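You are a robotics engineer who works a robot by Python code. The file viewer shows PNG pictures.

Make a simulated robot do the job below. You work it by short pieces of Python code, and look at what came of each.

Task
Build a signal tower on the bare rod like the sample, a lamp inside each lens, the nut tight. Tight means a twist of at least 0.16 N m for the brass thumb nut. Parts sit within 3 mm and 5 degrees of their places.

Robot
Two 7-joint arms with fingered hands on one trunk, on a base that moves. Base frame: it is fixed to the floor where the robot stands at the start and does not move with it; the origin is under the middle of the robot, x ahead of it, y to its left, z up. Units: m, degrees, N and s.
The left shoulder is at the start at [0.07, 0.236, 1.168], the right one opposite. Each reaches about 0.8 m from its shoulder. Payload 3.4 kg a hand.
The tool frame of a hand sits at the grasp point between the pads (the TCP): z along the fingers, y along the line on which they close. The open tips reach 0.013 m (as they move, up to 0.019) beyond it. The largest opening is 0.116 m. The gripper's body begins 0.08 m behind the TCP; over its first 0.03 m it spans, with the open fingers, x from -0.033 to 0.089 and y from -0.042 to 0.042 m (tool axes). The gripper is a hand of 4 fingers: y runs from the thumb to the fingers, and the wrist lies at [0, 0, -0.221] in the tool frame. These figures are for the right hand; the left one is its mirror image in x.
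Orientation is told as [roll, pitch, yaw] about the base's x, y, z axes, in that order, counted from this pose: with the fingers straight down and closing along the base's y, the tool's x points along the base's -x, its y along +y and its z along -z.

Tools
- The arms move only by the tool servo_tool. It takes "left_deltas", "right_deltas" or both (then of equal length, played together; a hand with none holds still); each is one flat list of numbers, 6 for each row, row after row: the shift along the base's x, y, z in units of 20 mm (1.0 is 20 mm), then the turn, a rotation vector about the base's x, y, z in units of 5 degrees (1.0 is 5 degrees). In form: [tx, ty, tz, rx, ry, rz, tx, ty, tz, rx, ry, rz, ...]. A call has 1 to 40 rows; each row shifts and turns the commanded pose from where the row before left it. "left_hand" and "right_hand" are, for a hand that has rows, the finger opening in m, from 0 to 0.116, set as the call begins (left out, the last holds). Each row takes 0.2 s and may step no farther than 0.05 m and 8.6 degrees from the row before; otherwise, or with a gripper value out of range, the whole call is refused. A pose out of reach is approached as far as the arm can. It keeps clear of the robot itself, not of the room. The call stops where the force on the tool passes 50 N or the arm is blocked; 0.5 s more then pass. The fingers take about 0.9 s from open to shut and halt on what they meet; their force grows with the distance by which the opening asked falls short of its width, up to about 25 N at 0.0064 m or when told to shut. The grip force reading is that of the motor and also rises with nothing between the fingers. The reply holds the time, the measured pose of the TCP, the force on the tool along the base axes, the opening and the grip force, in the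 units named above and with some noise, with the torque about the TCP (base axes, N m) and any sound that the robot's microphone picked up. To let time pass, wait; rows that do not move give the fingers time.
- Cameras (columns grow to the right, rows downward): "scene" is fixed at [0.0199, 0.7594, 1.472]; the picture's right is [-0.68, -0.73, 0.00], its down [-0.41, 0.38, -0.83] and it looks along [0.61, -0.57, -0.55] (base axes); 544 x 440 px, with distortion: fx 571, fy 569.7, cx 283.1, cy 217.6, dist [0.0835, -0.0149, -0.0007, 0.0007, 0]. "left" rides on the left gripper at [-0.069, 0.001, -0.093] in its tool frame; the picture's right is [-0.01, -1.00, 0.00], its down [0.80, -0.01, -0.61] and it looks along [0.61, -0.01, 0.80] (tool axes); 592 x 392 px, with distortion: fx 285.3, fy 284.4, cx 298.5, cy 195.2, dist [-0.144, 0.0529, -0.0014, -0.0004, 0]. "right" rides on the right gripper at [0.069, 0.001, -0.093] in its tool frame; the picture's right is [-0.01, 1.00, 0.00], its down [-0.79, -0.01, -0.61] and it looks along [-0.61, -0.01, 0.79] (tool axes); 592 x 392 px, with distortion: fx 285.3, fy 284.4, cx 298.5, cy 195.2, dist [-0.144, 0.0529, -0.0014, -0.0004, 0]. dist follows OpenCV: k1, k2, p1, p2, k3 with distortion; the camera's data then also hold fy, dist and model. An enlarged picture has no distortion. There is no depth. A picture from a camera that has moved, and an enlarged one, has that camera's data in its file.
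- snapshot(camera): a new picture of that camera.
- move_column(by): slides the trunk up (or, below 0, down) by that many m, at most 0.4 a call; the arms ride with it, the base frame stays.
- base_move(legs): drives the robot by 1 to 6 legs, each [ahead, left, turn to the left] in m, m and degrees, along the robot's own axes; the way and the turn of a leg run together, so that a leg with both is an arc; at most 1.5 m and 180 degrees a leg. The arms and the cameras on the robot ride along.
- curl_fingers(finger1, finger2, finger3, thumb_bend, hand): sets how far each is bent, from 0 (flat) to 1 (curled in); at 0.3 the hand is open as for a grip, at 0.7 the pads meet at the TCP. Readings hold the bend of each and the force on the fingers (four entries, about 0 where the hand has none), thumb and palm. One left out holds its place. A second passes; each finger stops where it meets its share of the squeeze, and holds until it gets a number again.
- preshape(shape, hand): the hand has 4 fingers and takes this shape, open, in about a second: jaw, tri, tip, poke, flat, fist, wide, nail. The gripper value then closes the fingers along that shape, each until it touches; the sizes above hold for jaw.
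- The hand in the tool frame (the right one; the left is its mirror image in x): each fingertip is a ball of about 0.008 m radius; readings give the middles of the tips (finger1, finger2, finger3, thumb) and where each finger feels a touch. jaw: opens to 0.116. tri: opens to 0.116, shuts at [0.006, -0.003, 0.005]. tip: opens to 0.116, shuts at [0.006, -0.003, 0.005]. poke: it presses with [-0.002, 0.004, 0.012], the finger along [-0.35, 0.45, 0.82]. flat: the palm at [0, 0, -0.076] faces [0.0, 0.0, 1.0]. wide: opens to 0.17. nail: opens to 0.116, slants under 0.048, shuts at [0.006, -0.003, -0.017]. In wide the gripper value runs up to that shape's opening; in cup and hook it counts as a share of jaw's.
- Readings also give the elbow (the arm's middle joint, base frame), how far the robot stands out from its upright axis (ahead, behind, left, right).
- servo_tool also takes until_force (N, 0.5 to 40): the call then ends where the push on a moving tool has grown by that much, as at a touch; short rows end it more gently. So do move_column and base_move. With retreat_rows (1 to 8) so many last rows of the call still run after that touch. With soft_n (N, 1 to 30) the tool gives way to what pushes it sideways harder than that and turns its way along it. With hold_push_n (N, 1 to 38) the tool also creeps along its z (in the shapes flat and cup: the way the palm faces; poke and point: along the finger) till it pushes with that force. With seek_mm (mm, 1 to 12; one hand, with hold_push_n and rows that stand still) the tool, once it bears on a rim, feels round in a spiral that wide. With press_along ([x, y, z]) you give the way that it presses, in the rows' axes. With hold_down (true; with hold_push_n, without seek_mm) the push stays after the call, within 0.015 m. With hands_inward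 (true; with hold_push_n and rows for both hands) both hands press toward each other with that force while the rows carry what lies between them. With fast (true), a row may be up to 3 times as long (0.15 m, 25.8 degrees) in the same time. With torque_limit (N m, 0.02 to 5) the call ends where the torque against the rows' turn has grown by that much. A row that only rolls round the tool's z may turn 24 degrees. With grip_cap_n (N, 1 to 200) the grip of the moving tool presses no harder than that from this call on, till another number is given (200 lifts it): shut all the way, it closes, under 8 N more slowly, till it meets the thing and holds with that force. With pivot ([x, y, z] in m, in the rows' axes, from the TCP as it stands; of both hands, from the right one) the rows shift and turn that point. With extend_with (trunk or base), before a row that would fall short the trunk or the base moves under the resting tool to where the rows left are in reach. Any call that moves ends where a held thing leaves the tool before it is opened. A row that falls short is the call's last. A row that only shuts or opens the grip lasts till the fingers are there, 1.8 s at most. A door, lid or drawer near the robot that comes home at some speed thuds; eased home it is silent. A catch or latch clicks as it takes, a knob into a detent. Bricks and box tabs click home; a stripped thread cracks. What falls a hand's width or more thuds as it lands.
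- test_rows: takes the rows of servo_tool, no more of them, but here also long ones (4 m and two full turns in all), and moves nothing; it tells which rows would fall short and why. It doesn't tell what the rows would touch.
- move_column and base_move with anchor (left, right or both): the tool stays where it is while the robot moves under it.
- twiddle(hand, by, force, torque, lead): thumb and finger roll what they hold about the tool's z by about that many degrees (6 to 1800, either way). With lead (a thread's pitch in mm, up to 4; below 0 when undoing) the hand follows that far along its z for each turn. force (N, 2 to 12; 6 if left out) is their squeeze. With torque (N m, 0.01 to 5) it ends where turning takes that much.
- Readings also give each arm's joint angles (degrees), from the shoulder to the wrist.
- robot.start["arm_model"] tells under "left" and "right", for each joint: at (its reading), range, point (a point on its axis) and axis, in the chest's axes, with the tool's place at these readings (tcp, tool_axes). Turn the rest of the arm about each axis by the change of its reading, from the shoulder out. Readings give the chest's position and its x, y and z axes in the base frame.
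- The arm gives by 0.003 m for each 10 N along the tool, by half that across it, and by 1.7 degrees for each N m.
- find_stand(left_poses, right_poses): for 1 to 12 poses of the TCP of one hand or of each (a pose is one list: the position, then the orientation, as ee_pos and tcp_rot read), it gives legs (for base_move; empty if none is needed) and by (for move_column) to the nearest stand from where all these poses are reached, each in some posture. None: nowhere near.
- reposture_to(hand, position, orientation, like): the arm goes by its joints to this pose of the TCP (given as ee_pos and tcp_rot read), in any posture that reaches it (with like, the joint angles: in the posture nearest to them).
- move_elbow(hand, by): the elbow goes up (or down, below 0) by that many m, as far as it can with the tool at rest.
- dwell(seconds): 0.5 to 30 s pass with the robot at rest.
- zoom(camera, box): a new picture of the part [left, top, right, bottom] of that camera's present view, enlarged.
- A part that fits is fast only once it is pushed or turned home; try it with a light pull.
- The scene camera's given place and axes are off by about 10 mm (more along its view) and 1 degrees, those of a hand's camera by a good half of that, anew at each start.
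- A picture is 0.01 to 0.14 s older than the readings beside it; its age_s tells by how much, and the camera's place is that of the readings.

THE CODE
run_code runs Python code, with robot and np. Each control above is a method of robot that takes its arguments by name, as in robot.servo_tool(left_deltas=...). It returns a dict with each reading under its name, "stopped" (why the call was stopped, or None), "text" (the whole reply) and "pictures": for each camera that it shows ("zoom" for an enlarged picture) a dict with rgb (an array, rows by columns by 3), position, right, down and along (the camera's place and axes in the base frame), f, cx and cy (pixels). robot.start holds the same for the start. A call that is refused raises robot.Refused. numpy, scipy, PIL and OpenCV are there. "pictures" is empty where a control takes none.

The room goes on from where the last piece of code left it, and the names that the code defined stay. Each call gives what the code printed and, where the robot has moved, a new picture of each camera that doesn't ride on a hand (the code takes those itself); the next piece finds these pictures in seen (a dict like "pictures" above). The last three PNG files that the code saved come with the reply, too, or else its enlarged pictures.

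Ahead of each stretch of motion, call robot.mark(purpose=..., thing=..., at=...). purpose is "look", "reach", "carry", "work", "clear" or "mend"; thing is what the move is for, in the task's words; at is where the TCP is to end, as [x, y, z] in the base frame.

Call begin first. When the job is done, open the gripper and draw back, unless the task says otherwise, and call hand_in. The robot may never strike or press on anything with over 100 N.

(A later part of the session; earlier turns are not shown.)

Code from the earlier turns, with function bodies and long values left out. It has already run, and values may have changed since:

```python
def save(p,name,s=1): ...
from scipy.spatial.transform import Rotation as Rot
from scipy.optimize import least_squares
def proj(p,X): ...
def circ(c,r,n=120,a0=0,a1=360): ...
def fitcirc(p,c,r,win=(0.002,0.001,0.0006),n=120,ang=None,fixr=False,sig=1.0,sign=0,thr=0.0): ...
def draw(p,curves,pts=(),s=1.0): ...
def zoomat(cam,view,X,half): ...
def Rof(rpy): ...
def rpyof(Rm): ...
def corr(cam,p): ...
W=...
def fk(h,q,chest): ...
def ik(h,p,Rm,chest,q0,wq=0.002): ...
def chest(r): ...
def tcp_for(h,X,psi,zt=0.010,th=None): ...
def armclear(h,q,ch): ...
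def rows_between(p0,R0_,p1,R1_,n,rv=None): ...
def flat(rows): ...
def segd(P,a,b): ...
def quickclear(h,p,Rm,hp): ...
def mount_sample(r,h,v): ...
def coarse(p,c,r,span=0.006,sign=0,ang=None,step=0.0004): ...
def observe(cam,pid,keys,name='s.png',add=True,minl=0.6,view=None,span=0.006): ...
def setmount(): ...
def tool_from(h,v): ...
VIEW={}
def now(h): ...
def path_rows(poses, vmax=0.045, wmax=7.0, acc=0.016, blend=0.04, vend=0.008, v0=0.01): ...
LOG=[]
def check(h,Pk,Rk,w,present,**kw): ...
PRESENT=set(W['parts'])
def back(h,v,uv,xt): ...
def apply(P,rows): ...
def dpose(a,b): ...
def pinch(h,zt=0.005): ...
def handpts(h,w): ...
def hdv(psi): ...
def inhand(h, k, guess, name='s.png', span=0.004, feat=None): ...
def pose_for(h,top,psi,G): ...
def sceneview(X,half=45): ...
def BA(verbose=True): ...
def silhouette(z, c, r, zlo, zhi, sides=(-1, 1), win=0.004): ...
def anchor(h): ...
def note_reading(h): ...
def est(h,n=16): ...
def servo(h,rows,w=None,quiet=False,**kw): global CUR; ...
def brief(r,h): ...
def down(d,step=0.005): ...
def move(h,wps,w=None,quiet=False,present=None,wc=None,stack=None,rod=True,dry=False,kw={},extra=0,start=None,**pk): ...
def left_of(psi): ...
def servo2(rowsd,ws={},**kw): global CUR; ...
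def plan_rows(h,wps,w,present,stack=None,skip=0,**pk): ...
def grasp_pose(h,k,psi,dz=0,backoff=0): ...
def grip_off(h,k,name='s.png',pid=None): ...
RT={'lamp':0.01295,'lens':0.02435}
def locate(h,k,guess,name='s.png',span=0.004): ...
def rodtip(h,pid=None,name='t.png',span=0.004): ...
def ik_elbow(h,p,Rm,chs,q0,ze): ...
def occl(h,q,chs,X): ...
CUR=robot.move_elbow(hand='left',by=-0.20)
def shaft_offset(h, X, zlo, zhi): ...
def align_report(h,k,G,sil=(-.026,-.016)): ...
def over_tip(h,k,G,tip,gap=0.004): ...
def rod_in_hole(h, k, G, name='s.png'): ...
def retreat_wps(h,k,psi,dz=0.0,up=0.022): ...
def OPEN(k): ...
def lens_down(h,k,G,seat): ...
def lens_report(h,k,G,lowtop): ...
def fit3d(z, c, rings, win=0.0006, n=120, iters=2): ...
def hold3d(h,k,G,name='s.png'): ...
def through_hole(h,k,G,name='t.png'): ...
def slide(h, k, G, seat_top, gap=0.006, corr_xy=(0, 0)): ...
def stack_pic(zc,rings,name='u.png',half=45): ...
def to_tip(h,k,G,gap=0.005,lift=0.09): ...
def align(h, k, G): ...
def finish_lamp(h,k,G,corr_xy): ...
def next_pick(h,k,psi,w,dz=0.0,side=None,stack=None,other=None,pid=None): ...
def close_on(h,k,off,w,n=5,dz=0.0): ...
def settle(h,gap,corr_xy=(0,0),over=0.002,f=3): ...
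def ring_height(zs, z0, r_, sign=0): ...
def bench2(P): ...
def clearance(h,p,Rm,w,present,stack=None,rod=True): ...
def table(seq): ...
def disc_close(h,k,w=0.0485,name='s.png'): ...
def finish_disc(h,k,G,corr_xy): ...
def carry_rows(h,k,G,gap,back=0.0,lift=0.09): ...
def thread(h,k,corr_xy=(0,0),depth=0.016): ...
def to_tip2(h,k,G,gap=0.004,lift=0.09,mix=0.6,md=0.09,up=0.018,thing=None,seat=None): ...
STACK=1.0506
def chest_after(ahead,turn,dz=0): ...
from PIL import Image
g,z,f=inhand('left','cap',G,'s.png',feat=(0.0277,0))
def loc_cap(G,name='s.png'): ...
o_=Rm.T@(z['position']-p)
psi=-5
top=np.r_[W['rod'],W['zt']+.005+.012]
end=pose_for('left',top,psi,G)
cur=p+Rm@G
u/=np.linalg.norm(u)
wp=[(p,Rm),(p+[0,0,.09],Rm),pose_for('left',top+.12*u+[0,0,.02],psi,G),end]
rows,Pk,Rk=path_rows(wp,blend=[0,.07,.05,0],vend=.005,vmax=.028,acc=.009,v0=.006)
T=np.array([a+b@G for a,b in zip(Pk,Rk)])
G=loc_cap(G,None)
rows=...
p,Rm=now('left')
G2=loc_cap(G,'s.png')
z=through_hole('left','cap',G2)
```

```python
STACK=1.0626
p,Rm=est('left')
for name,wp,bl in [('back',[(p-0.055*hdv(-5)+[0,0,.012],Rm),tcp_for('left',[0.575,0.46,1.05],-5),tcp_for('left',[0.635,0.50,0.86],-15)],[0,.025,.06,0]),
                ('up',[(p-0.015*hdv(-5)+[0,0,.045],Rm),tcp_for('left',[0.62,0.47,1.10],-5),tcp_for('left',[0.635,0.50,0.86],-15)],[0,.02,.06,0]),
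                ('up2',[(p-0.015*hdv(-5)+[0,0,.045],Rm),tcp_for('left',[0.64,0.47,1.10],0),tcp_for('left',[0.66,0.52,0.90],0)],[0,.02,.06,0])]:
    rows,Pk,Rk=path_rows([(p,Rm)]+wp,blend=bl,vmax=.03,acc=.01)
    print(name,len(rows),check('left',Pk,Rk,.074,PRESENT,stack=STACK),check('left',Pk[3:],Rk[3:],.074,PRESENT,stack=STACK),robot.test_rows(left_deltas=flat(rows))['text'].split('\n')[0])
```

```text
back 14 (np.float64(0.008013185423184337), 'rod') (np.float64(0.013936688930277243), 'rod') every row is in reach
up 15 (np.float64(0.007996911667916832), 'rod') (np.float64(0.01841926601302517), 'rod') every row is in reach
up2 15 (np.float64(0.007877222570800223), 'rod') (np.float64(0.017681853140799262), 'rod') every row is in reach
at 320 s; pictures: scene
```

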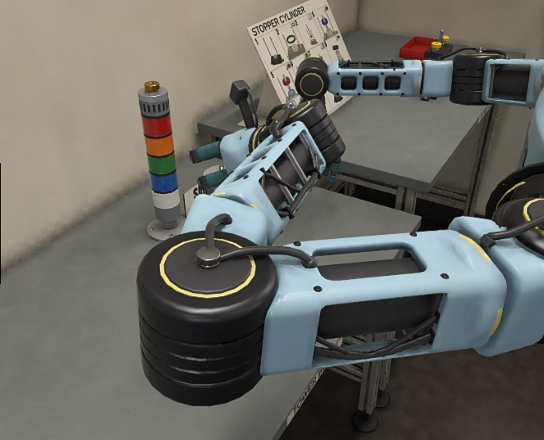

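```python
wp=[(p-0.015*hdv(-5)+[0,0,.045],Rm),tcp_for('left',[0.64,0.47,1.10],0),tcp_for('left',[0.66,0.52,0.89],0)]
rows=[[0]*6]*2+plan_rows('left',wp,.074,PRESENT,stack=STACK,blend=[0,.02,.06,0],vmax=.03,acc=.01)
robot.mark(purpose='clear',thing='cap',at=list(map(float,wp[-1][0])))
r=servo2({'left':rows},{'left':.074})
zs=stack_pic(1.05,[(STACK,.02785),(STACK-.012,.02785),(W['zt'],.003)],'u.png')
print(ring_height(zs,STACK,.0277))
zs2=sceneview(np.r_[W['sample'][:2],1.05],36); save(draw(zs2,[circ(np.r_[W['sample'][:2],1.0626],.02785,40),circ(np.r_[W['sample'][:2],1.0766],.0137,40)],s=2),'v.png')
print(CUR['stands out'],CUR['robot x, y, heading'])
```

```text
left rows 15 clearance 0.0079 rod
t 324.7 stop None left [0.6642, 0.521, 0.9094] F [0.0, 0.4, -0.3] T [0.04, 0.0, -0.01] w 0.0744 [0.0, 0.0, 0.0, 0.0] q [69, 64, -91, 104, 18, -27, 157] cz 1.1698
   cam-cmd [ 0.6 -1.  -1.7] read-cmd [-1.3  0.8 -0.3]
(np.float64(1.0617085459391902), array([-0.45, -0.61]), 0.6416666666666667)
[0.661, 0.263, 0.535, 0.476] [0.1383, 0.1161, 16.4]
at 325 s; pictures: scene, u.png, v.png
```

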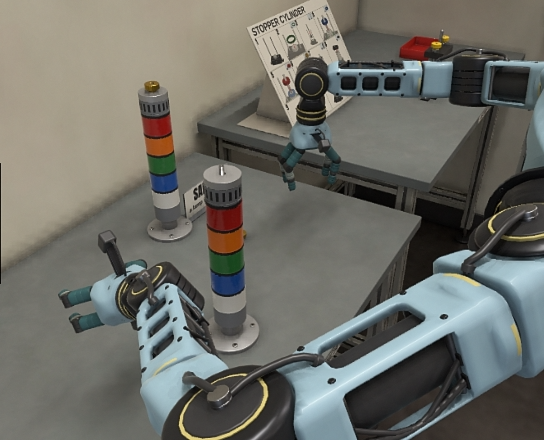

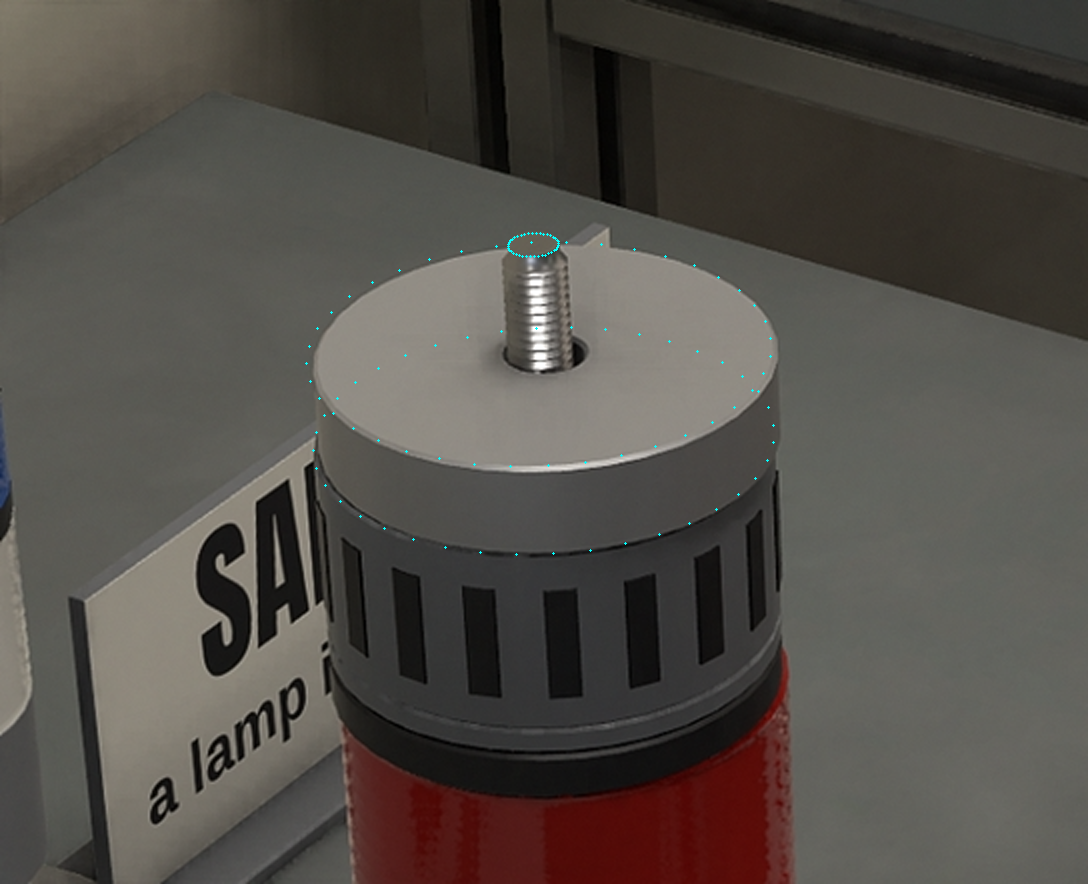

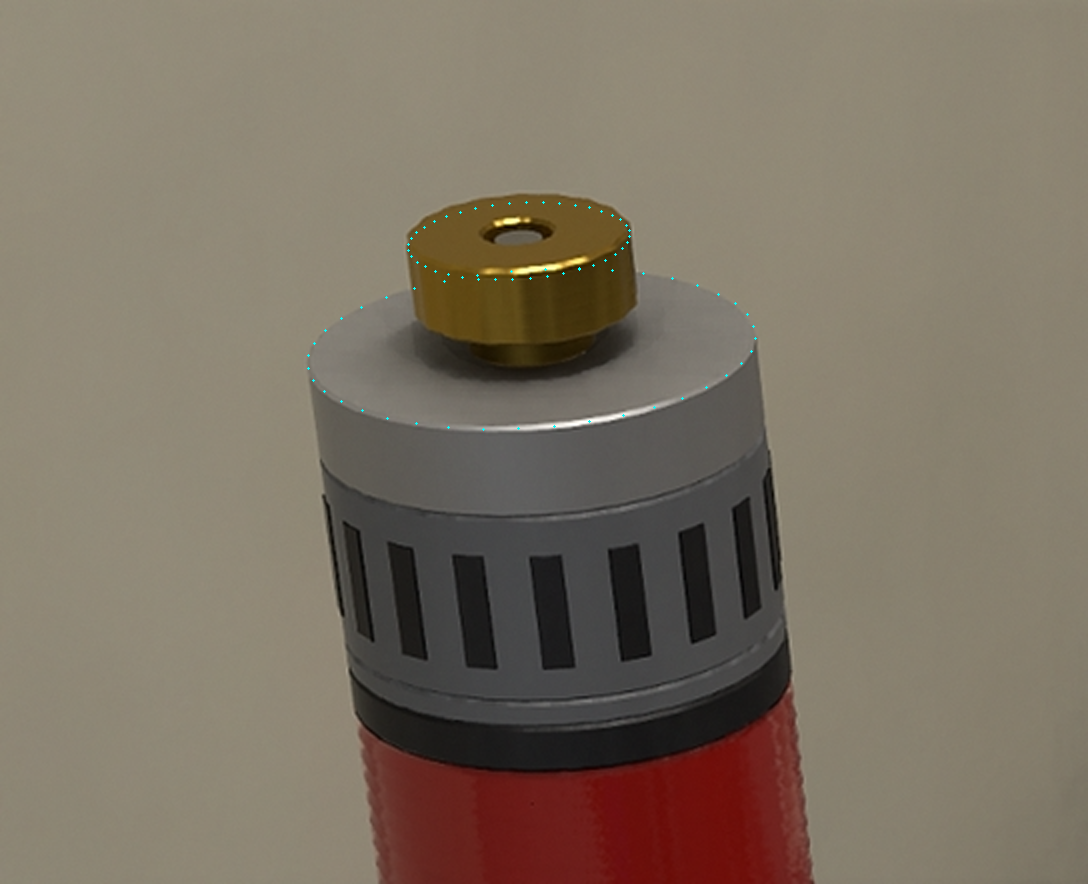

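```python
sv=corr('scene',robot.snapshot(camera='scene')['pictures']['scene'])
def bp(view,uv,z):
    # back-project by search
    s=least_squares(lambda x:(proj(view,np.array([x[0],x[1],z]))[0]-np.array(uv)),[0.6,0.2]); return s.x
for uv,z_ in [((420,217),W['z0']),((370,283),W['z0']),((336,342),W['z0']),((364,422),0.0),((382,402),0.0)]:
    X=bp(sv,uv,z_); d=X-np.array([0.1383,0.1161]); print(uv,X,'ahead',d@hdv(16.4)[:2],'left',d@left_of(16.4)[:2])
print(robot.start['stands out'])
nut=np.r_[W['parts']['nut'],W['z0']]
print(robot.find_stand(right_poses=[[0.822,0.136,0.755,0,0,-13],[0.6072,0.3325,1.10,0,0,-13]])['text'])
for legs in ([0.04,12],[0.05,12],[0.06,12],[0.05,10]):
    a,t=legs; cp,cR=chest(CUR); Rz=Rot.from_euler('z',t,degrees=True).as_matrix(); chs=(cp+a*hdv(16.4+t/2),Rz@cR)
    for yaw in (-13,):
        q,e=ik('right',nut+[0,0,.016],Rof([0,0,yaw]),chs,CUR['right_joint angles']); print(legs,'nut',np.round(q),round(e,3))
        for dz in (0,.06,.12):
            q2,e=ik('right',np.r_[W['rod'],1.10],Rof([0,0,yaw]),(chs[0]+[0,0,dz],chs[1]),q); print('   rod',dz,np.round(q2),round(e,3),np.round(fk('right',q2,(chs[0]+[0,0,dz],chs[1]))[2][3],3))
```

```text
(420, 217) [ 0.6041 -0.2269] ahead 0.3500054951824948 left -0.46057599981660013
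(370, 283) [0.5295 0.0438] ahead 0.35485524881725744 left -0.17982370409782916
(336, 342) [0.4676 0.2113] ahead 0.3427507048658451 left -0.0016180146158866864
(364, 422) [ 0.6509 -0.1762] ahead 0.4092340373763156 left -0.42514723422060313
(382, 402) [ 0.66  -0.274] ahead 0.39031636244565765 left -0.5214755586505373
[0.594, 0.263, 0.497, 0.389]
legs: [[0.15, 0.075, 0.0]]
by: -0.1
[0.04, 12] nut [ 61.  34. -73.  52.  71. -76. -31.] 0.001
   rod 0 [  93.   12.  -66.   79.   88. -114.   18.] 0.001 [0.603 0.054 1.196]
   rod 0.06 [  86.   15.  -68.   84.   84. -110.   19.] 0.001 [0.607 0.045 1.221]
   rod 0.12 [  79.   16.  -71.   86.   78. -105.   18.] 0.001 [0.607 0.037 1.247]
[0.05, 12] nut [ 60.  36. -73.  57.  71. -76. -28.] 0.001
   rod 0 [  93.   13.  -66.   81.   89. -114.   20.] 0.001 [0.613 0.055 1.196]
   rod 0.06 [  86.   15.  -69.   87.   84. -110.   21.] 0.001 [0.618 0.045 1.22 ]
   rod 0.12 [  79.   17.  -71.   89.   78. -105.   20.] 0.001 [0.617 0.037 1.246]
[0.06, 12] nut [ 59.  39. -73.  62.  70. -76. -26.] 0.0
   rod 0 [  93.   14.  -66.   84.   90. -114.   22.] 0.001 [0.624 0.055 1.195]
   rod 0.06 [  86.   16.  -69.   89.   85. -110.   23.] 0.001 [0.628 0.046 1.219]
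   rod 0.12 [  78.   18.  -71.   92.   79. -106.   22.] 0.001 [0.627 0.038 1.245]
[0.05, 10] nut [ 61.  32. -74.  54.  70. -76. -30.] 0.001
   rod 0 [  93.   10.  -66.   78.   88. -114.   18.] 0.001 [0.605 0.054 1.197]
   rod 0.06 [  86.   12.  -69.   84.   83. -110.   19.] 0.001 [0.61  0.045 1.221]
   rod 0.12 [  79.   14.  -71.   86.   78. -105.   19.] 0.001 [0.609 0.037 1.247]
at 325 s; pictures: scene
```

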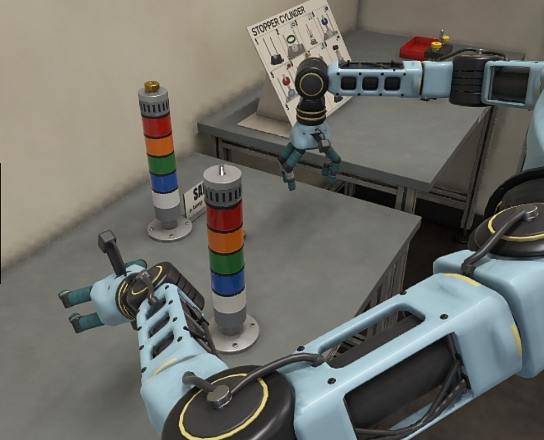

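```python
robot.mark(purpose='reach',thing='brass thumb nut',at=[0.822,0.136,float(W['z0']+0.015)])
CUR=robot.base_move(legs=[[0.05,0,12]]); LOG.append(CUR); brief(CUR,'right'); print(CUR['robot x, y, heading'],CUR['left_ee_pos'],CUR['left_elbow'])
if not CUR['stopped']:
    CUR=robot.preshape(shape='tip',hand='right'); LOG.append(CUR); print(CUR['text'])
anchor('right'); anchor('left')
Image.fromarray(VIEW['right']['rgb']).resize((1184,784)).save('right.png')
o=observe('right','',['nut'],name='t.png',add=False,view=VIEW['right'],span=0.012)
print(now('right')[0],rpyof(now('right')[1]))
```

```text
t 326.6 stop None right [0.8192, 0.132, 0.861] F [0.2, 0.0, -0.3] T [0.01, 0.0, 0.0] w 0.0738 [0.0, 0.0, 0.0, 0.0] q [67, 44, -70, 71, 73, -88, -23] cz 1.1692
[0.1852, 0.13, 28.3] [0.6174, 0.6382, 0.9087] [0.1404, 0.6441, 1.1183]
time_s: 327.5
left_ee_pos: [0.6177, 0.6384, 0.9082]
left_tcp_rot: [0.5, -59.8, 11.1]
left_wrist_force: [-0.3, -0.5, -1.4]
left_wrist_torque: [0.01, -0.01, 0.03]
left_width: 0.0744
left_finger_force: 0.0
left_shape: jaw
left_bend: [0.45, 0.45, 0.45, 0.44]
left_finger forces: [0.0, 0.0, 0.1, 0.0, 0.1, 0.0]
left_fingertips: [[-0.0182, 0.0449, 0.0053], [0.0192, 0.0445, 0.0041], [0.0186, -0.0453, 0.0049], [-0.0185, -0.0448, 0.0048]]
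left_joint angles: [69.1, 64.3, -91.5, 104.8, 18.3, -27.1, 157.7]
left_elbow: [0.1404, 0.6441, 1.1183]
right_ee_pos: [0.8195, 0.1323, 0.8607]
right_tcp_rot: [0.0, 0.0, -13.5]
right_wrist_force: [1.2, -0.7, -0.3]
right_wrist_torque: [-0.01, 0.01, 0.01]
right_width: 0.1158
right_finger_force: 0.1
right_shape: tip
right_bend: [0.31, 0.31, 0.31, 0.28]
right_finger forces: [0.0, 0.0, 0.1, 0.0, 0.0, 0.0]
right_fingertips: [[0.0189, 0.0651, 0.005], [-0.0191, 0.065, 0.0045], [-0.0193, -0.0653, 0.0053], [0.0188, -0.0655, 0.005]]
right_joint angles: [67.9, 44.0, -70.3, 71.9, 73.8, -88.8, -23.0]
right_elbow: [0.6135, -0.0944, 1.0974]
trunk travel left (down, up): [-0.677, 0.263]
robot x, y, heading: [0.1852, 0.13, 28.3]
stands out: [0.661, 0.263, 0.535, 0.476]
chest position: [0.1851, 0.1346, 1.1692]
chest axes: [[0.8816, 0.472, -0.003], [-0.472, 0.8816, -0.0001], [0.0026, 0.0015, 1.0]]
nut d [-0.8 -1. ] 0.01332 0.89 
[0.8196 0.1332 0.8594] [ -0.0723   0.0758 -13.4928]
at 327 s; pictures: scene, right.png, t.png
```

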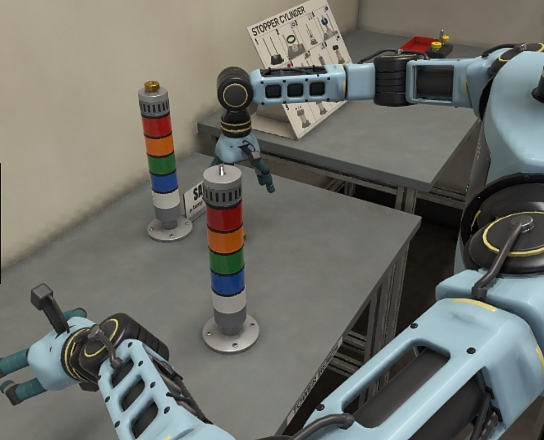

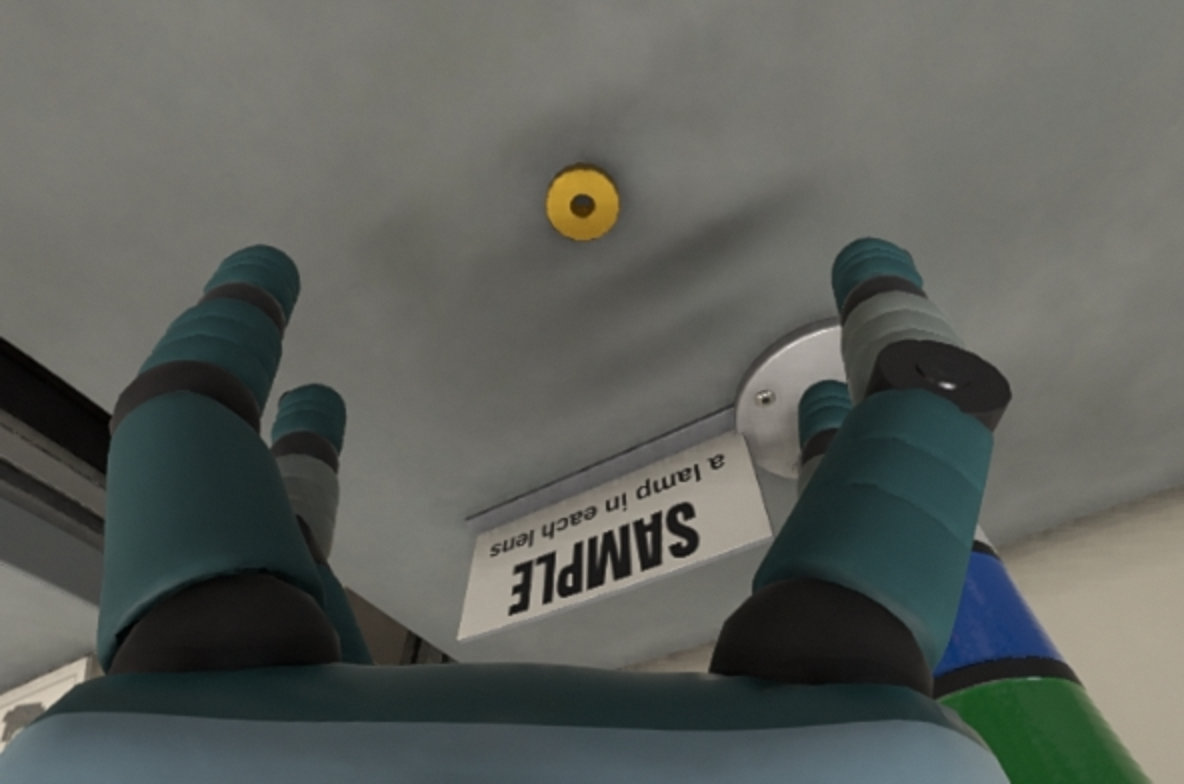

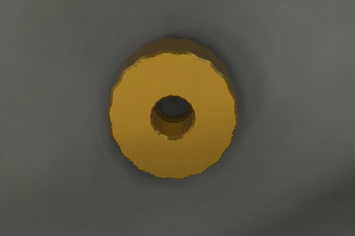

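```python
NUT=o['nut']['c'].copy(); print(NUT)
p,Rm=est('right'); RU=Rof([0,0,-13.5])
tgt=np.r_[NUT[:2],W['z0']+0.05]-RU@np.array([0.006,-0.003,0.005])
r=move('right',[(tgt,RU)],w=0.046,vmax=.02,acc=.008,vend=.006)
print(CUR['right_fingertips'],CUR['right_bend'],CUR['right_width'])
Image.fromarray(VIEW['right']['rgb']).resize((1184,784)).save('right.png')
o=observe('right','',['nut'],name='t.png',add=False,view=VIEW['right'],span=0.006)
```

```text
[0.8211 0.1347 0.7534]
t 329.0 stop None right [0.8284, 0.1343, 0.795] F [0.0, -0.3, -0.4] T [0.0, 0.03, -0.04] w 0.0441 [0.0, 0.0, 0.0, 0.0] q [63, 38, -71, 62, 71, -81, -27] cz 1.1692
   cam-cmd [-0.6 -1.1  0.7] read-cmd [ 0.7 -2.4  1.3] rot [-0.11  0.25  0.03]
[[0.0185, 0.028, 0.0042], [-0.0181, 0.0291, 0.004], [-0.019, -0.0294, 0.004], [0.0195, -0.029, 0.0041]] [0.56, 0.55, 0.55, 0.54] 0.0441
nut d [-1.3 -1. ] 0.01353 0.71
at 329 s; pictures: scene, right.png, t.png
```

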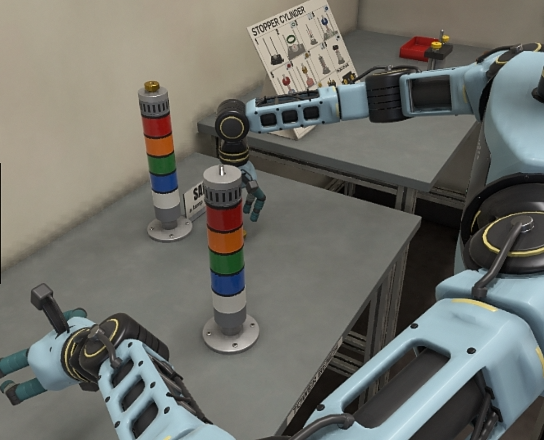

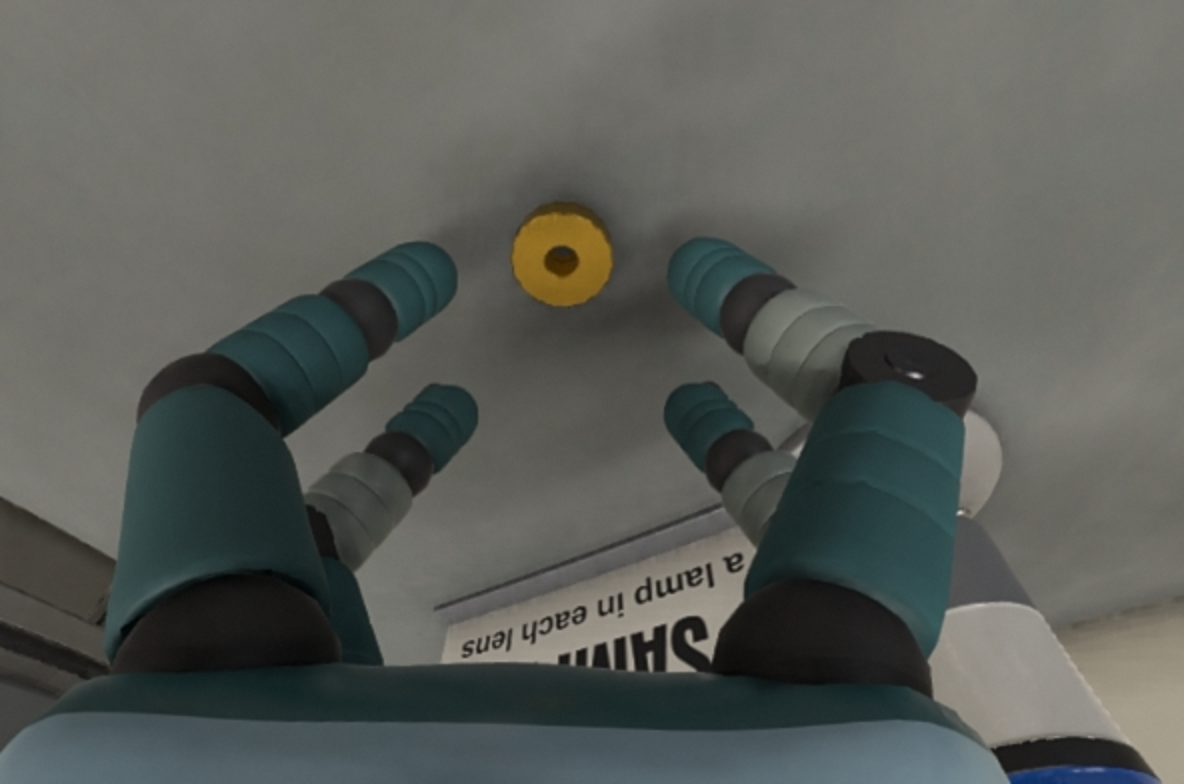

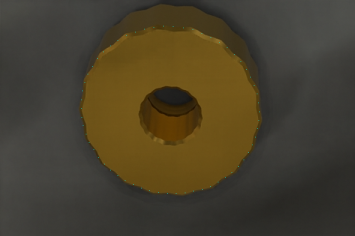

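```python
PN=np.array([0.019,0,0.005])
p,Rm=tool_from('right',VIEW['right']); d=o['nut']['c']-(p+Rm@PN); e=est('right')
print('offset',d*1000,' tracked pinch z',(e[0]+e[1]@PN)[2]-W['z0'],'cam',(p+Rm@PN)[2]-W['z0'])
zc=0.5*((e[0]+e[1]@PN)[2]+(p+Rm@PN)[2])
tgt=e[0]+np.r_[d[:2],W['z0']+0.0105-zc]
r=move('right',[(e[0]+np.r_[d[:2]*0.9,-0.02],e[1]),(tgt,e[1])],w=0.036,vmax=.015,acc=.007,vend=.003,blend=.015,extra=1)
o=observe('right','',['nut'],name='t.png',add=False,view=VIEW['right'],span=0.006)
p,Rm=tool_from('right',VIEW['right']); Gn=Rm.T@(o['nut']['c']-p); print('nut top in tool frame',Gn*1000, 'tips',CUR['right_fingertips'])
e=est('right'); print(' tracked pinch z',(e[0]+e[1]@PN)[2]-W['z0'],'cam',(p+Rm@PN)[2]-W['z0'])
Image.fromarray(VIEW['right']['rgb']).resize((1184,784)).save('right.png')
```

```text
offset [ 12.0426  -5.3067 -36.1621]  tracked pinch z 0.05019251676456449 cam 0.05016210878332639
t 330.3 stop None right [0.8402, 0.13, 0.7556] F [0.2, 0.4, -0.2] T [0.0, -0.03, -0.01] w 0.0349 [0.1, 0.0, 0.1, 0.0] q [61, 33, -71, 50, 70, -76, -33] cz 1.1692
   cam-cmd [ 1.5 -1.3  0.5] read-cmd [ 0.5 -1.4  1.5] rot [-0.04  0.17  0.06]
nut d [ 0.1 -1.2] 0.01357 0.82 
nut top in tool frame [19.7181 -0.1399  1.2161] tips [[0.0187, 0.0254, 0.0048], [-0.0197, 0.0243, 0.0054], [-0.0187, -0.0255, 0.005], [0.0187, -0.025, 0.0057]]
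 tracked pinch z 0.010580379272062346 cam 0.010213456653803465
at 330 s; pictures: scene, t.png, right.png
```

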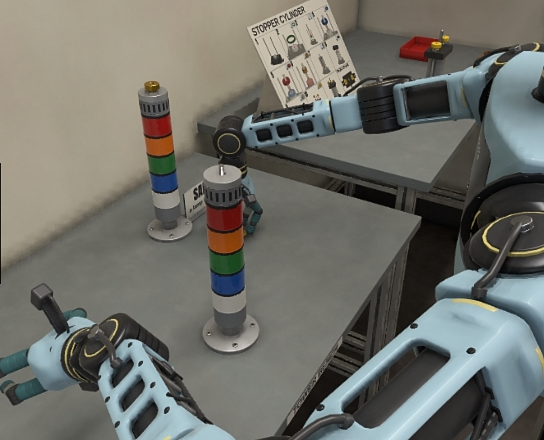

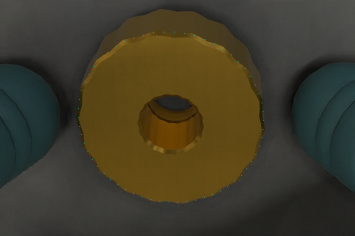

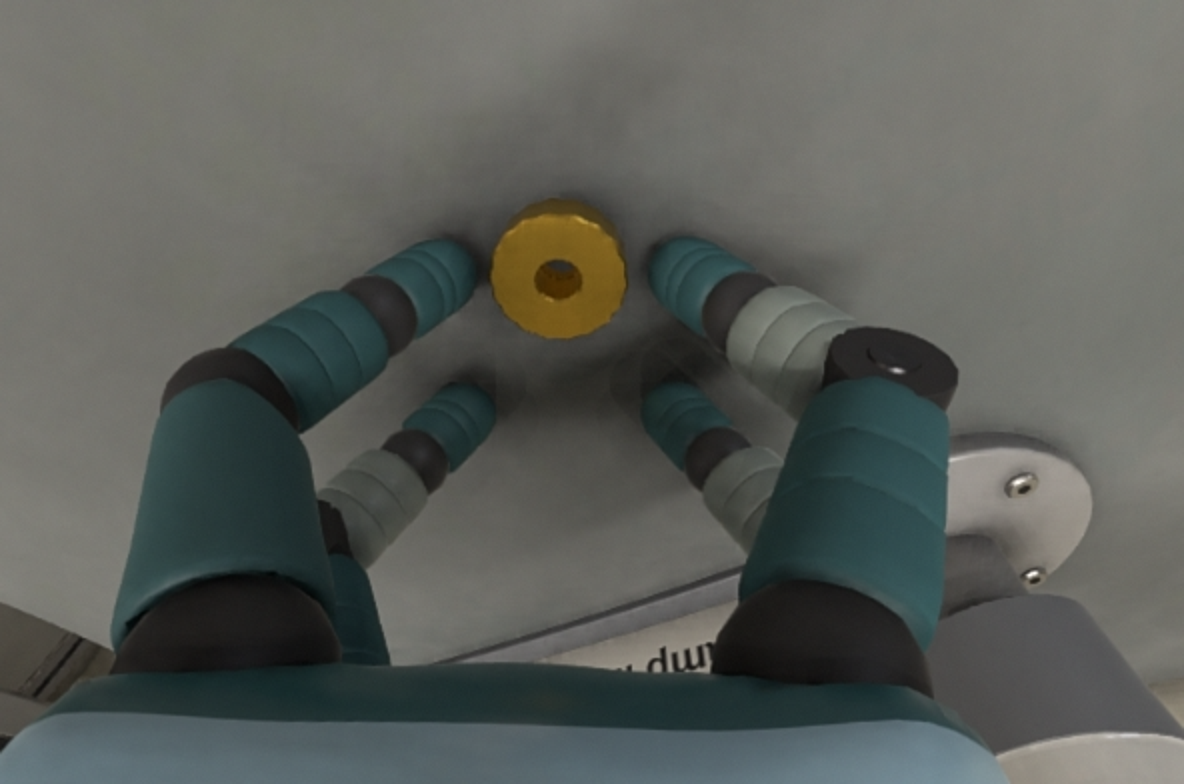

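```python
d=RU@np.array([0.0005,0,0])
r=servo('right',[np.r_[d/0.02,0,0,0]]+[[0]*6]*4,0.0205)
print(CUR['right_finger forces'],CUR['right_touch'],CUR['right_fingertips'])
FRN=0.01357
def loc_nut(Gn,name='s.png'):
    g,z,f=inhand('right','nut',Gn,name,feat=(FRN,0)); return g,z,f
g,z,f=loc_nut(Gn); print(g*1000)
```

```text
t 332.6 stop None right [0.8404, 0.1305, 0.7556] F [-0.11, 0.2, -0.09] T [0.0, 0.0, 0.0] w 0.0204 [3.2, 0.0, 0.1, 0.0] q [61, 33, -71, 50, 70, -76, -32] cz 1.1692
   cam-cmd [ 0.2 -0.3  1.3] read-cmd [ 1.2 -1.   1.5] rot [0.   0.   0.03]
[3.2, 0.0, 0.1, 0.0, 3.4, 0.1] [[0.0193, 0.0149, 0.0049], None, None, [0.0182, -0.012, 0.0048]] [[0.0189, 0.0214, 0.0053], [-0.0192, 0.0148, 0.0033], [-0.0192, -0.0152, 0.0031], [0.0187, -0.0181, 0.0052]]
in hand nut shift [0.31 1.49 0.  ] r 0.01354 inl 0.71
[19.7689  1.3849  1.2152]
at 333 s; pictures: scene, s.png
```

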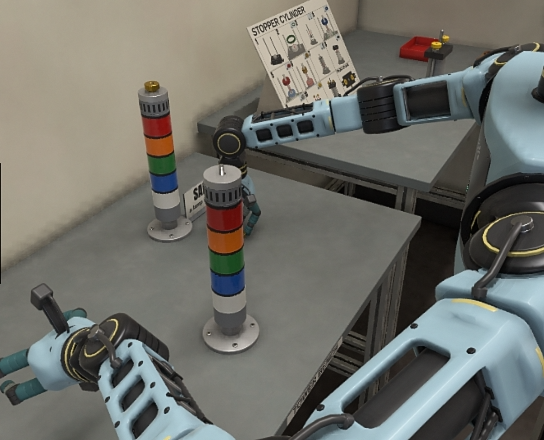

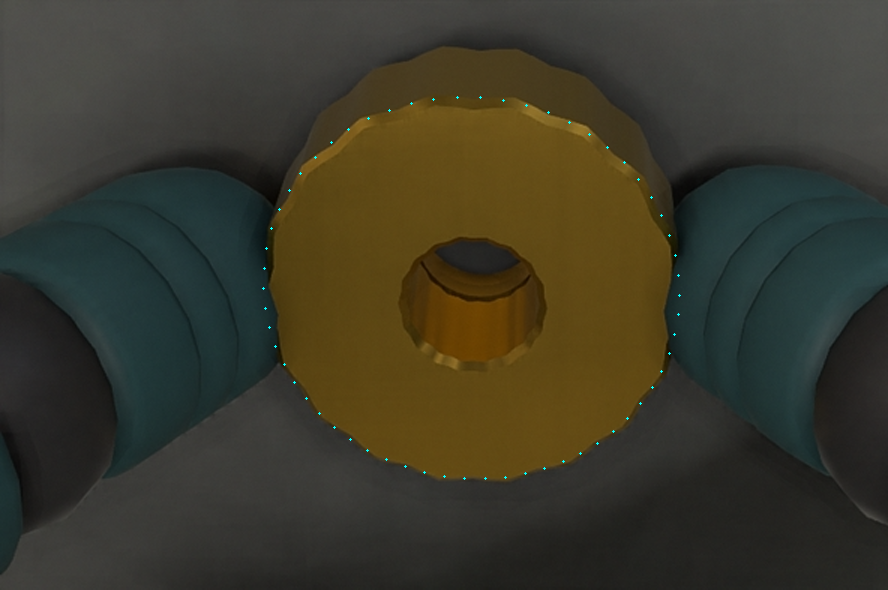

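```python
Gn=g.copy(); PRESENT.discard('nut')
cp,cR=chest(CUR); sc=sv['position']; tip=np.r_[W['rod'],W['zt']]
def segd(a,b,c,d):
    s=np.linspace(0,1,40)[:,None]; A=a+s*(b-a); B=c+s*(d-c); return np.linalg.norm(A[:,None]-B[None],axis=2).min()
for dz in (.1,.14,.18,.22):
    chs=(cp+[0,0,dz],cR); pl,Rl,pts,_=fk('left',CUR['left_joint angles'],chs)
    print(dz,'LOS to upper arm',round(segd(sc,tip,pts[1],pts[3]),3),'forearm',round(segd(sc,tip,pts[3],pts[5]),3))
    for yaw in (60,):
        R2=Rof([0,0,yaw]); q,e=ik('right',tip+[0,0,.019]-R2@Gn,R2,chs,np.array(CUR['right_joint angles'])+[20,-10,0,20,10,-20,-30]); print('   ',yaw,np.round(q),round(e,3),np.round(fk('right',q,chs)[2][3],3))
```

```text
0.1 LOS to upper arm 0.135 forearm 0.127
    60 [  84.   14.  -74.   82.   82. -104.  -55.] 0.0 [0.614 0.052 1.25 ]
0.14 LOS to upper arm 0.104 forearm 0.093
    60 [  80.   15.  -76.   83.   79. -100.  -56.] 0.0 [0.613 0.048 1.271]
0.18 LOS to upper arm 0.072 forearm 0.058
    60 [ 77.  15. -78.  83.  76. -96. -56.] 0.0 [0.61  0.045 1.293]
0.22 LOS to upper arm 0.042 forearm 0.025
    60 [ 73.  15. -81.  81.  73. -92. -57.] 0.0 [0.606 0.044 1.315]
at 333 s; pictures: none, as the robot has not moved
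```

```python
R2=Rof([0,0,60]); endp=tip+[0,0,.014+.006]-R2@Gn
robot.mark(purpose='carry',thing='brass thumb nut',at=list(map(float,endp-[0,0,.008])))
CUR=robot.move_column(by=0.13); LOG.append(CUR); brief(CUR,'right'); print(CUR['right_finger forces']); anchor('right'); anchor('left')
g,z,f=loc_nut(Gn); print(g*1000)
p,Rm=est('right'); cur=p+Rm@g
u=np.r_[cur[:2]-W['rod'],0]; u/=np.linalg.norm(u)
Rm_=Rof([0,0,45]); mid=tip+[0,0,.014+.03]+0.10*u-Rm_@g; endp=tip+[0,0,.014+.006]-R2@g
rows,Pk,Rk=path_rows([(p,Rm),(mid,Rm_),(endp,R2)],blend=[0,.06,0],vend=.005,vmax=.035,acc=.01)
print(len(rows),check('right',Pk,Rk,.021,PRESENT,stack=STACK),robot.test_rows(right_deltas=flat(rows))['text'])
print([round(clearance('right',a,b,.021,PRESENT,stack=STACK)[0],3) for a,b in zip(Pk,Rk)])
T=np.array([a+b@g for a,b in zip(Pk,Rk)]); print(np.round(np.c_[np.linalg.norm(T[:,:2]-W['rod'],axis=1),T[:,2]-.014-W['zt']],3))
```

```text
t 334.9 stop None right [0.8413, 0.1314, 0.885] F [1.1, 0.0, -0.1] T [-0.01, -0.02, 0.01] w 0.0217 [1.5, 0.0, 0.1, 0.0] q [61, 33, -72, 50, 71, -75, -33] cz 1.2998
[1.5, 0.0, 0.1, 0.0, 1.5, 0.0]
in hand nut shift [0.11 0.59 0.  ] r 0.01363 inl 0.69
[19.7972  1.9875  1.214 ]
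15 (np.float64(0.010739211780119894), 'rod') every row is in reach
right fingertips at the last pose, as now bent (base frame): [[0.589, 0.342, 1.094], [0.612, 0.372, 1.095], [0.643, 0.355, 1.095], [0.625, 0.321, 1.094]]
[np.float64(0.059), np.float64(0.062), np.float64(0.069), np.float64(0.077), np.float64(0.084), np.float64(0.096), np.float64(0.11), np.float64(0.09), np.float64(0.078), np.float64(0.071), np.float64(0.065), np.float64(0.05), np.float64(0.034), np.float64(0.015), np.float64(0.011), np.float64(0.012)]
[[ 0.29  -0.207]
 [ 0.281 -0.196]
 [ 0.267 -0.179]
 [ 0.247 -0.155]
 [ 0.227 -0.13 ]
 [ 0.206 -0.104]
 [ 0.186 -0.079]
 [ 0.166 -0.054]
 [ 0.146 -0.029]
 [ 0.126 -0.005]
 [ 0.111  0.008]
 [ 0.083  0.018]
 [ 0.051  0.018]
 [ 0.026  0.012]
 [ 0.009  0.008]
 [ 0.     0.006]]
at 335 s; pictures: scene, s.png
```

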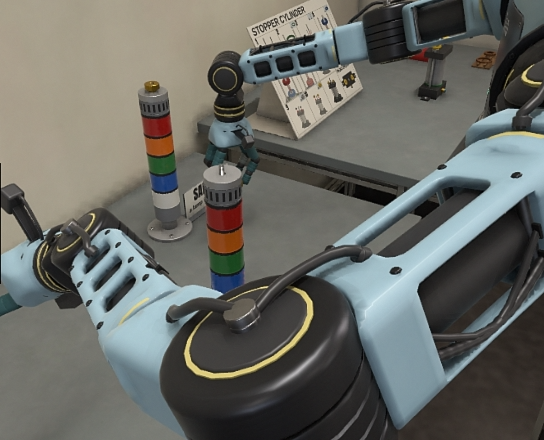

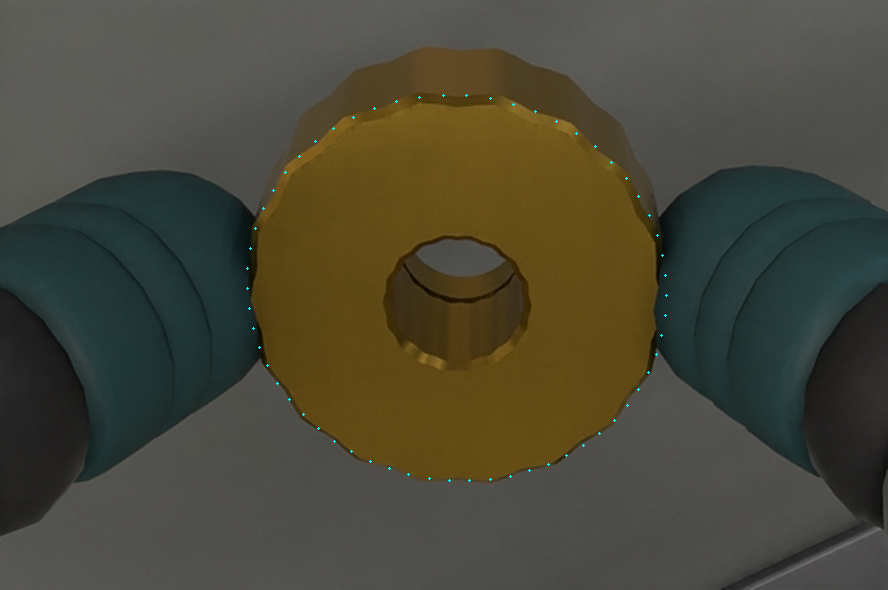

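```python
Gn=g.copy()
r=servo2({'right':[[0]*6]+list(rows)+[[0]*6]},{'right':0.0165},grip_cap_n=8)
print(CUR['right_finger forces'],CUR['right_fingertips'])
g,z,f=loc_nut(Gn); print(g*1000); Gn=g.copy()
p,Rm=tool_from('right',VIEW['right']); tp=p+Rm@Gn; print('nut bottom - tip',(tp-[0,0,.014]-tip)*1000,'tracked',(est('right')[0]+est('right')[1]@Gn-[0,0,.014]-tip)*1000,rpyof(Rm))
view=corr('right',VIEW['right']); zz=corr('right',zoomat('right',view,np.r_[W['rod'],STACK+.008],110))
save(draw(zz,[circ(tp,FRN,40),circ(np.r_[W['rod'],STACK],.0277,80)],s=2),'t.png')
zs=sceneview(tip+[0,0,.005],36); save(draw(zs,[circ(tp,FRN,40),circ(tp-[0,0,.0095],FRN,40),circ(tip,.003,20)],s=2),'u.png')
```

```text
t 339.3 stop None right [0.6167, 0.346, 1.0997] F [-2.1, -0.1, -0.8] T [-0.01, 0.01, -0.02] w 0.0184 [8.2, 0.0, 0.0, 0.0] q [80, 15, -74, 84, 79, -102, -54] cz 1.3025
   cam-cmd [ 1.3 -2.3 -0.1] read-cmd [-1.9 -2.4  1.4]
[8.2, 0.0, 0.0, 0.0, 8.2, 0.1] [[0.0194, 0.0206, 0.0043], [-0.0179, 0.0071, 0.0007], [-0.0193, -0.0069, 0.0011], [0.019, -0.0172, 0.0051]]
in hand nut shift [0.53 0.24 0.  ] r 0.01342 inl 0.71
[19.323   1.6494  1.2116]
nut bottom - tip [ 1.5236 -2.3229  6.0348] tracked [ 0.2332 -1.0586  6.3811] [ 0.2389  0.1173 59.6471]
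at 339 s; pictures: scene, s.png, t.png, u.png
```

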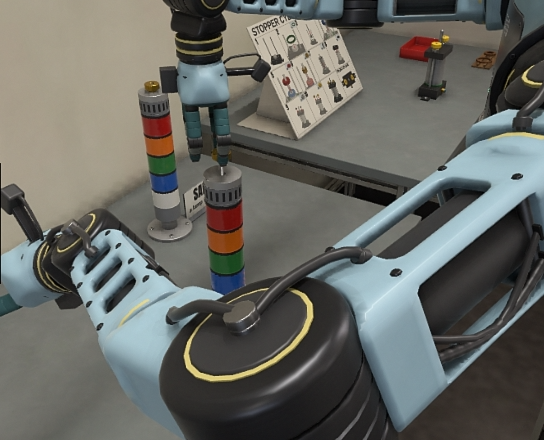

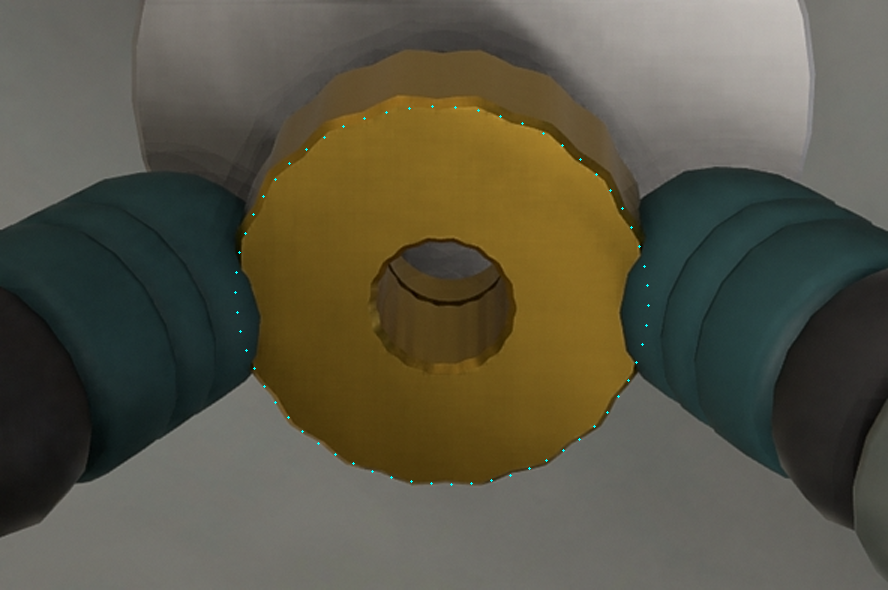

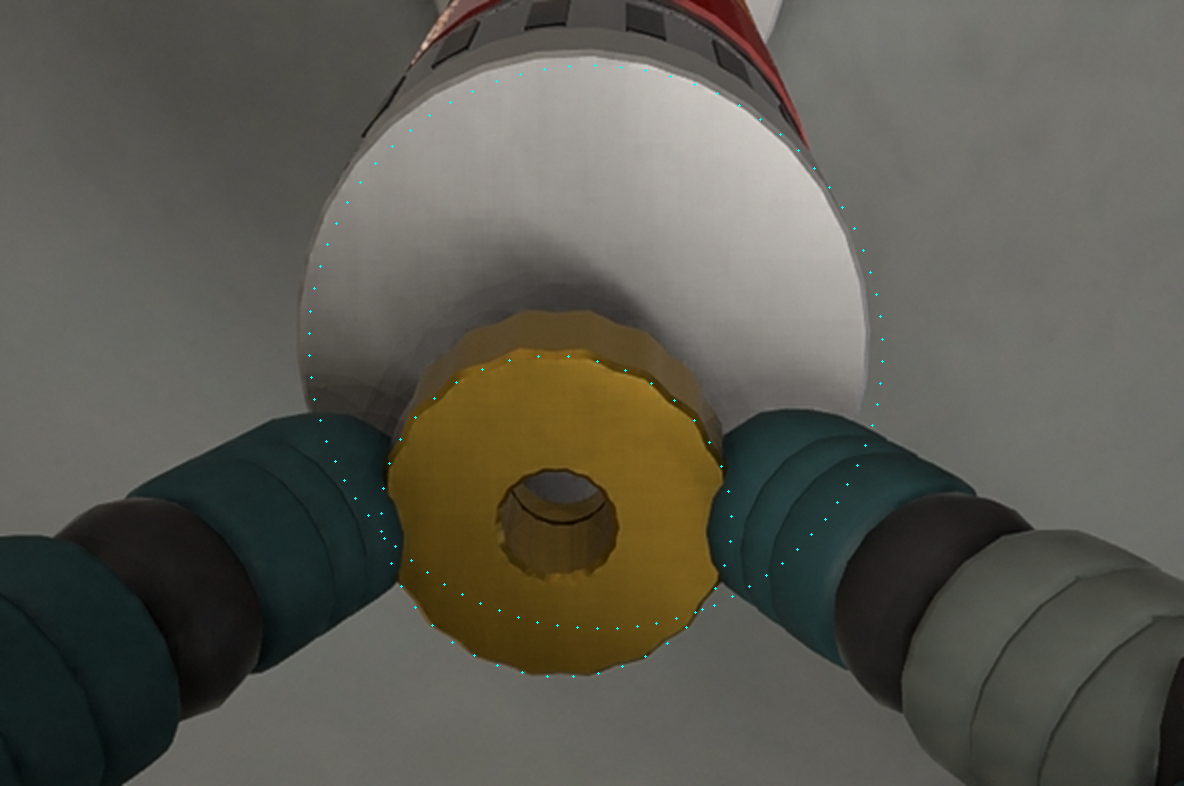

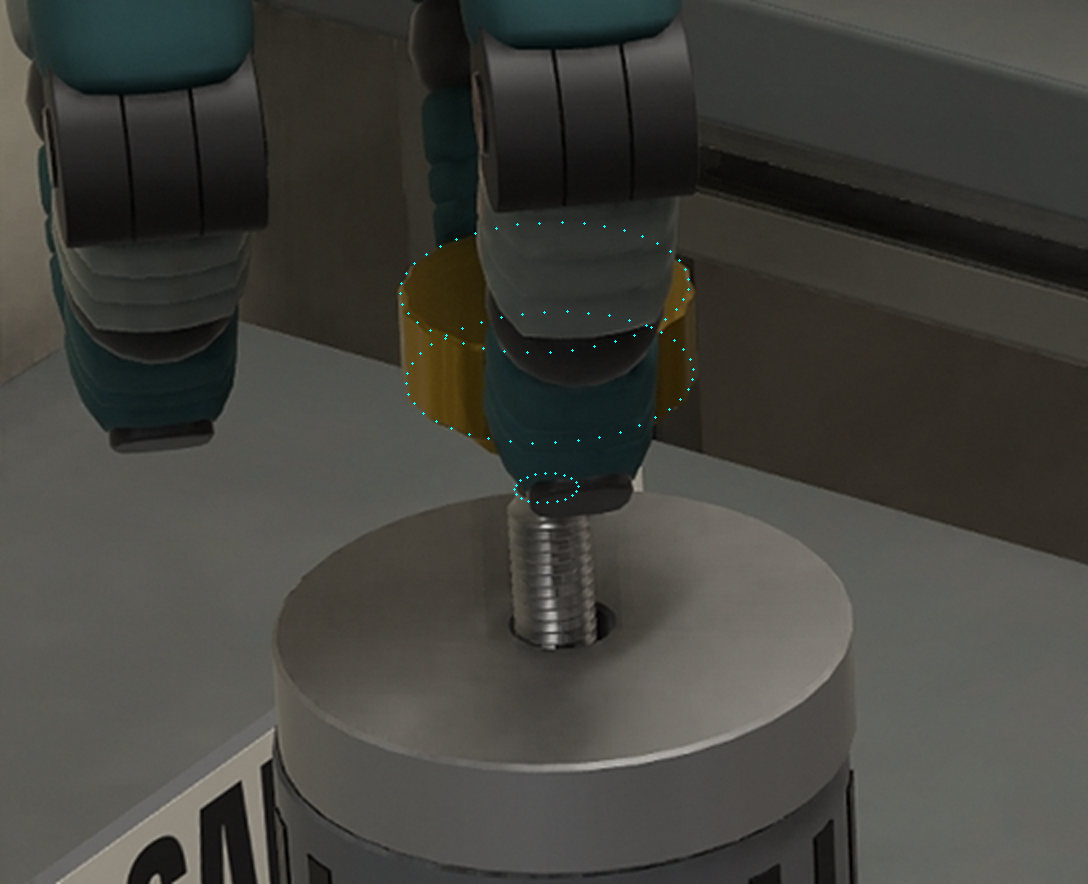

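```python
a0=240
f=fitcirc(zz,np.r_[W['rod']+[.0006,-.0013],STACK],.0277,win=(.001,.0006,.0004),ang=np.linspace(a0-95,a0+95,60)); print('cap in hand cam',(f['c'][:2]-W['rod'])*1000,f['r'],f['inl'])
fh=fitcirc(z,tp,.0047,win=(.0006,.0004,.0003)); print('nut hole',(fh['c'][:2]-W['rod'])*1000,fh['r'],fh['inl'],'outer',(tp[:2]-W['rod'])*1000)
s,n=silhouette(zs,tp,.01375,tp[2]-.007,tp[2]-.002,win=.0015); print('nut',s*1000,(tp-tip)@n*1000,n)
s2,n=silhouette(zs,tip,.004,tip[2]-.011,tip[2]-.004,win=.001); print('rod',s2*1000)
s3,n=silhouette(zs,np.r_[W['rod'],STACK],.02785,STACK-.010,STACK-.002,win=.0015); print('cap',s3*1000)
zq=sceneview(np.r_[W['rod'],STACK],20)
fq=fitcirc(zs,np.r_[W['rod']+[-.0003,-.0006],STACK],.0277,win=(.001,.0006,.0004)); print('cap scene',(fq['c'][:2]-W['rod'])*1000,fq['r'],fq['inl'])
save(draw(zq,[circ(np.r_[W['rod'],STACK],.004,24)],s=2),'u.png')
```

```text
cap in hand cam [ 0.4749 -1.5792] 0.027248508397331814 0.95
nut hole [ 1.4899 -2.4014] 0.0048067233021481005 0.975 outer [ 1.5236 -2.3229]
nut [-0.15 -0.8 ] 0.9579256911099842 [-0.5958 -0.8032  0.    ]
rod [ 0.15 -0.9 ]
cap [1.05 0.75]
cap scene [-0.8942 -0.3642] 0.02739914826819721 0.8333333333333334
at 339 s; pictures: u.png
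```

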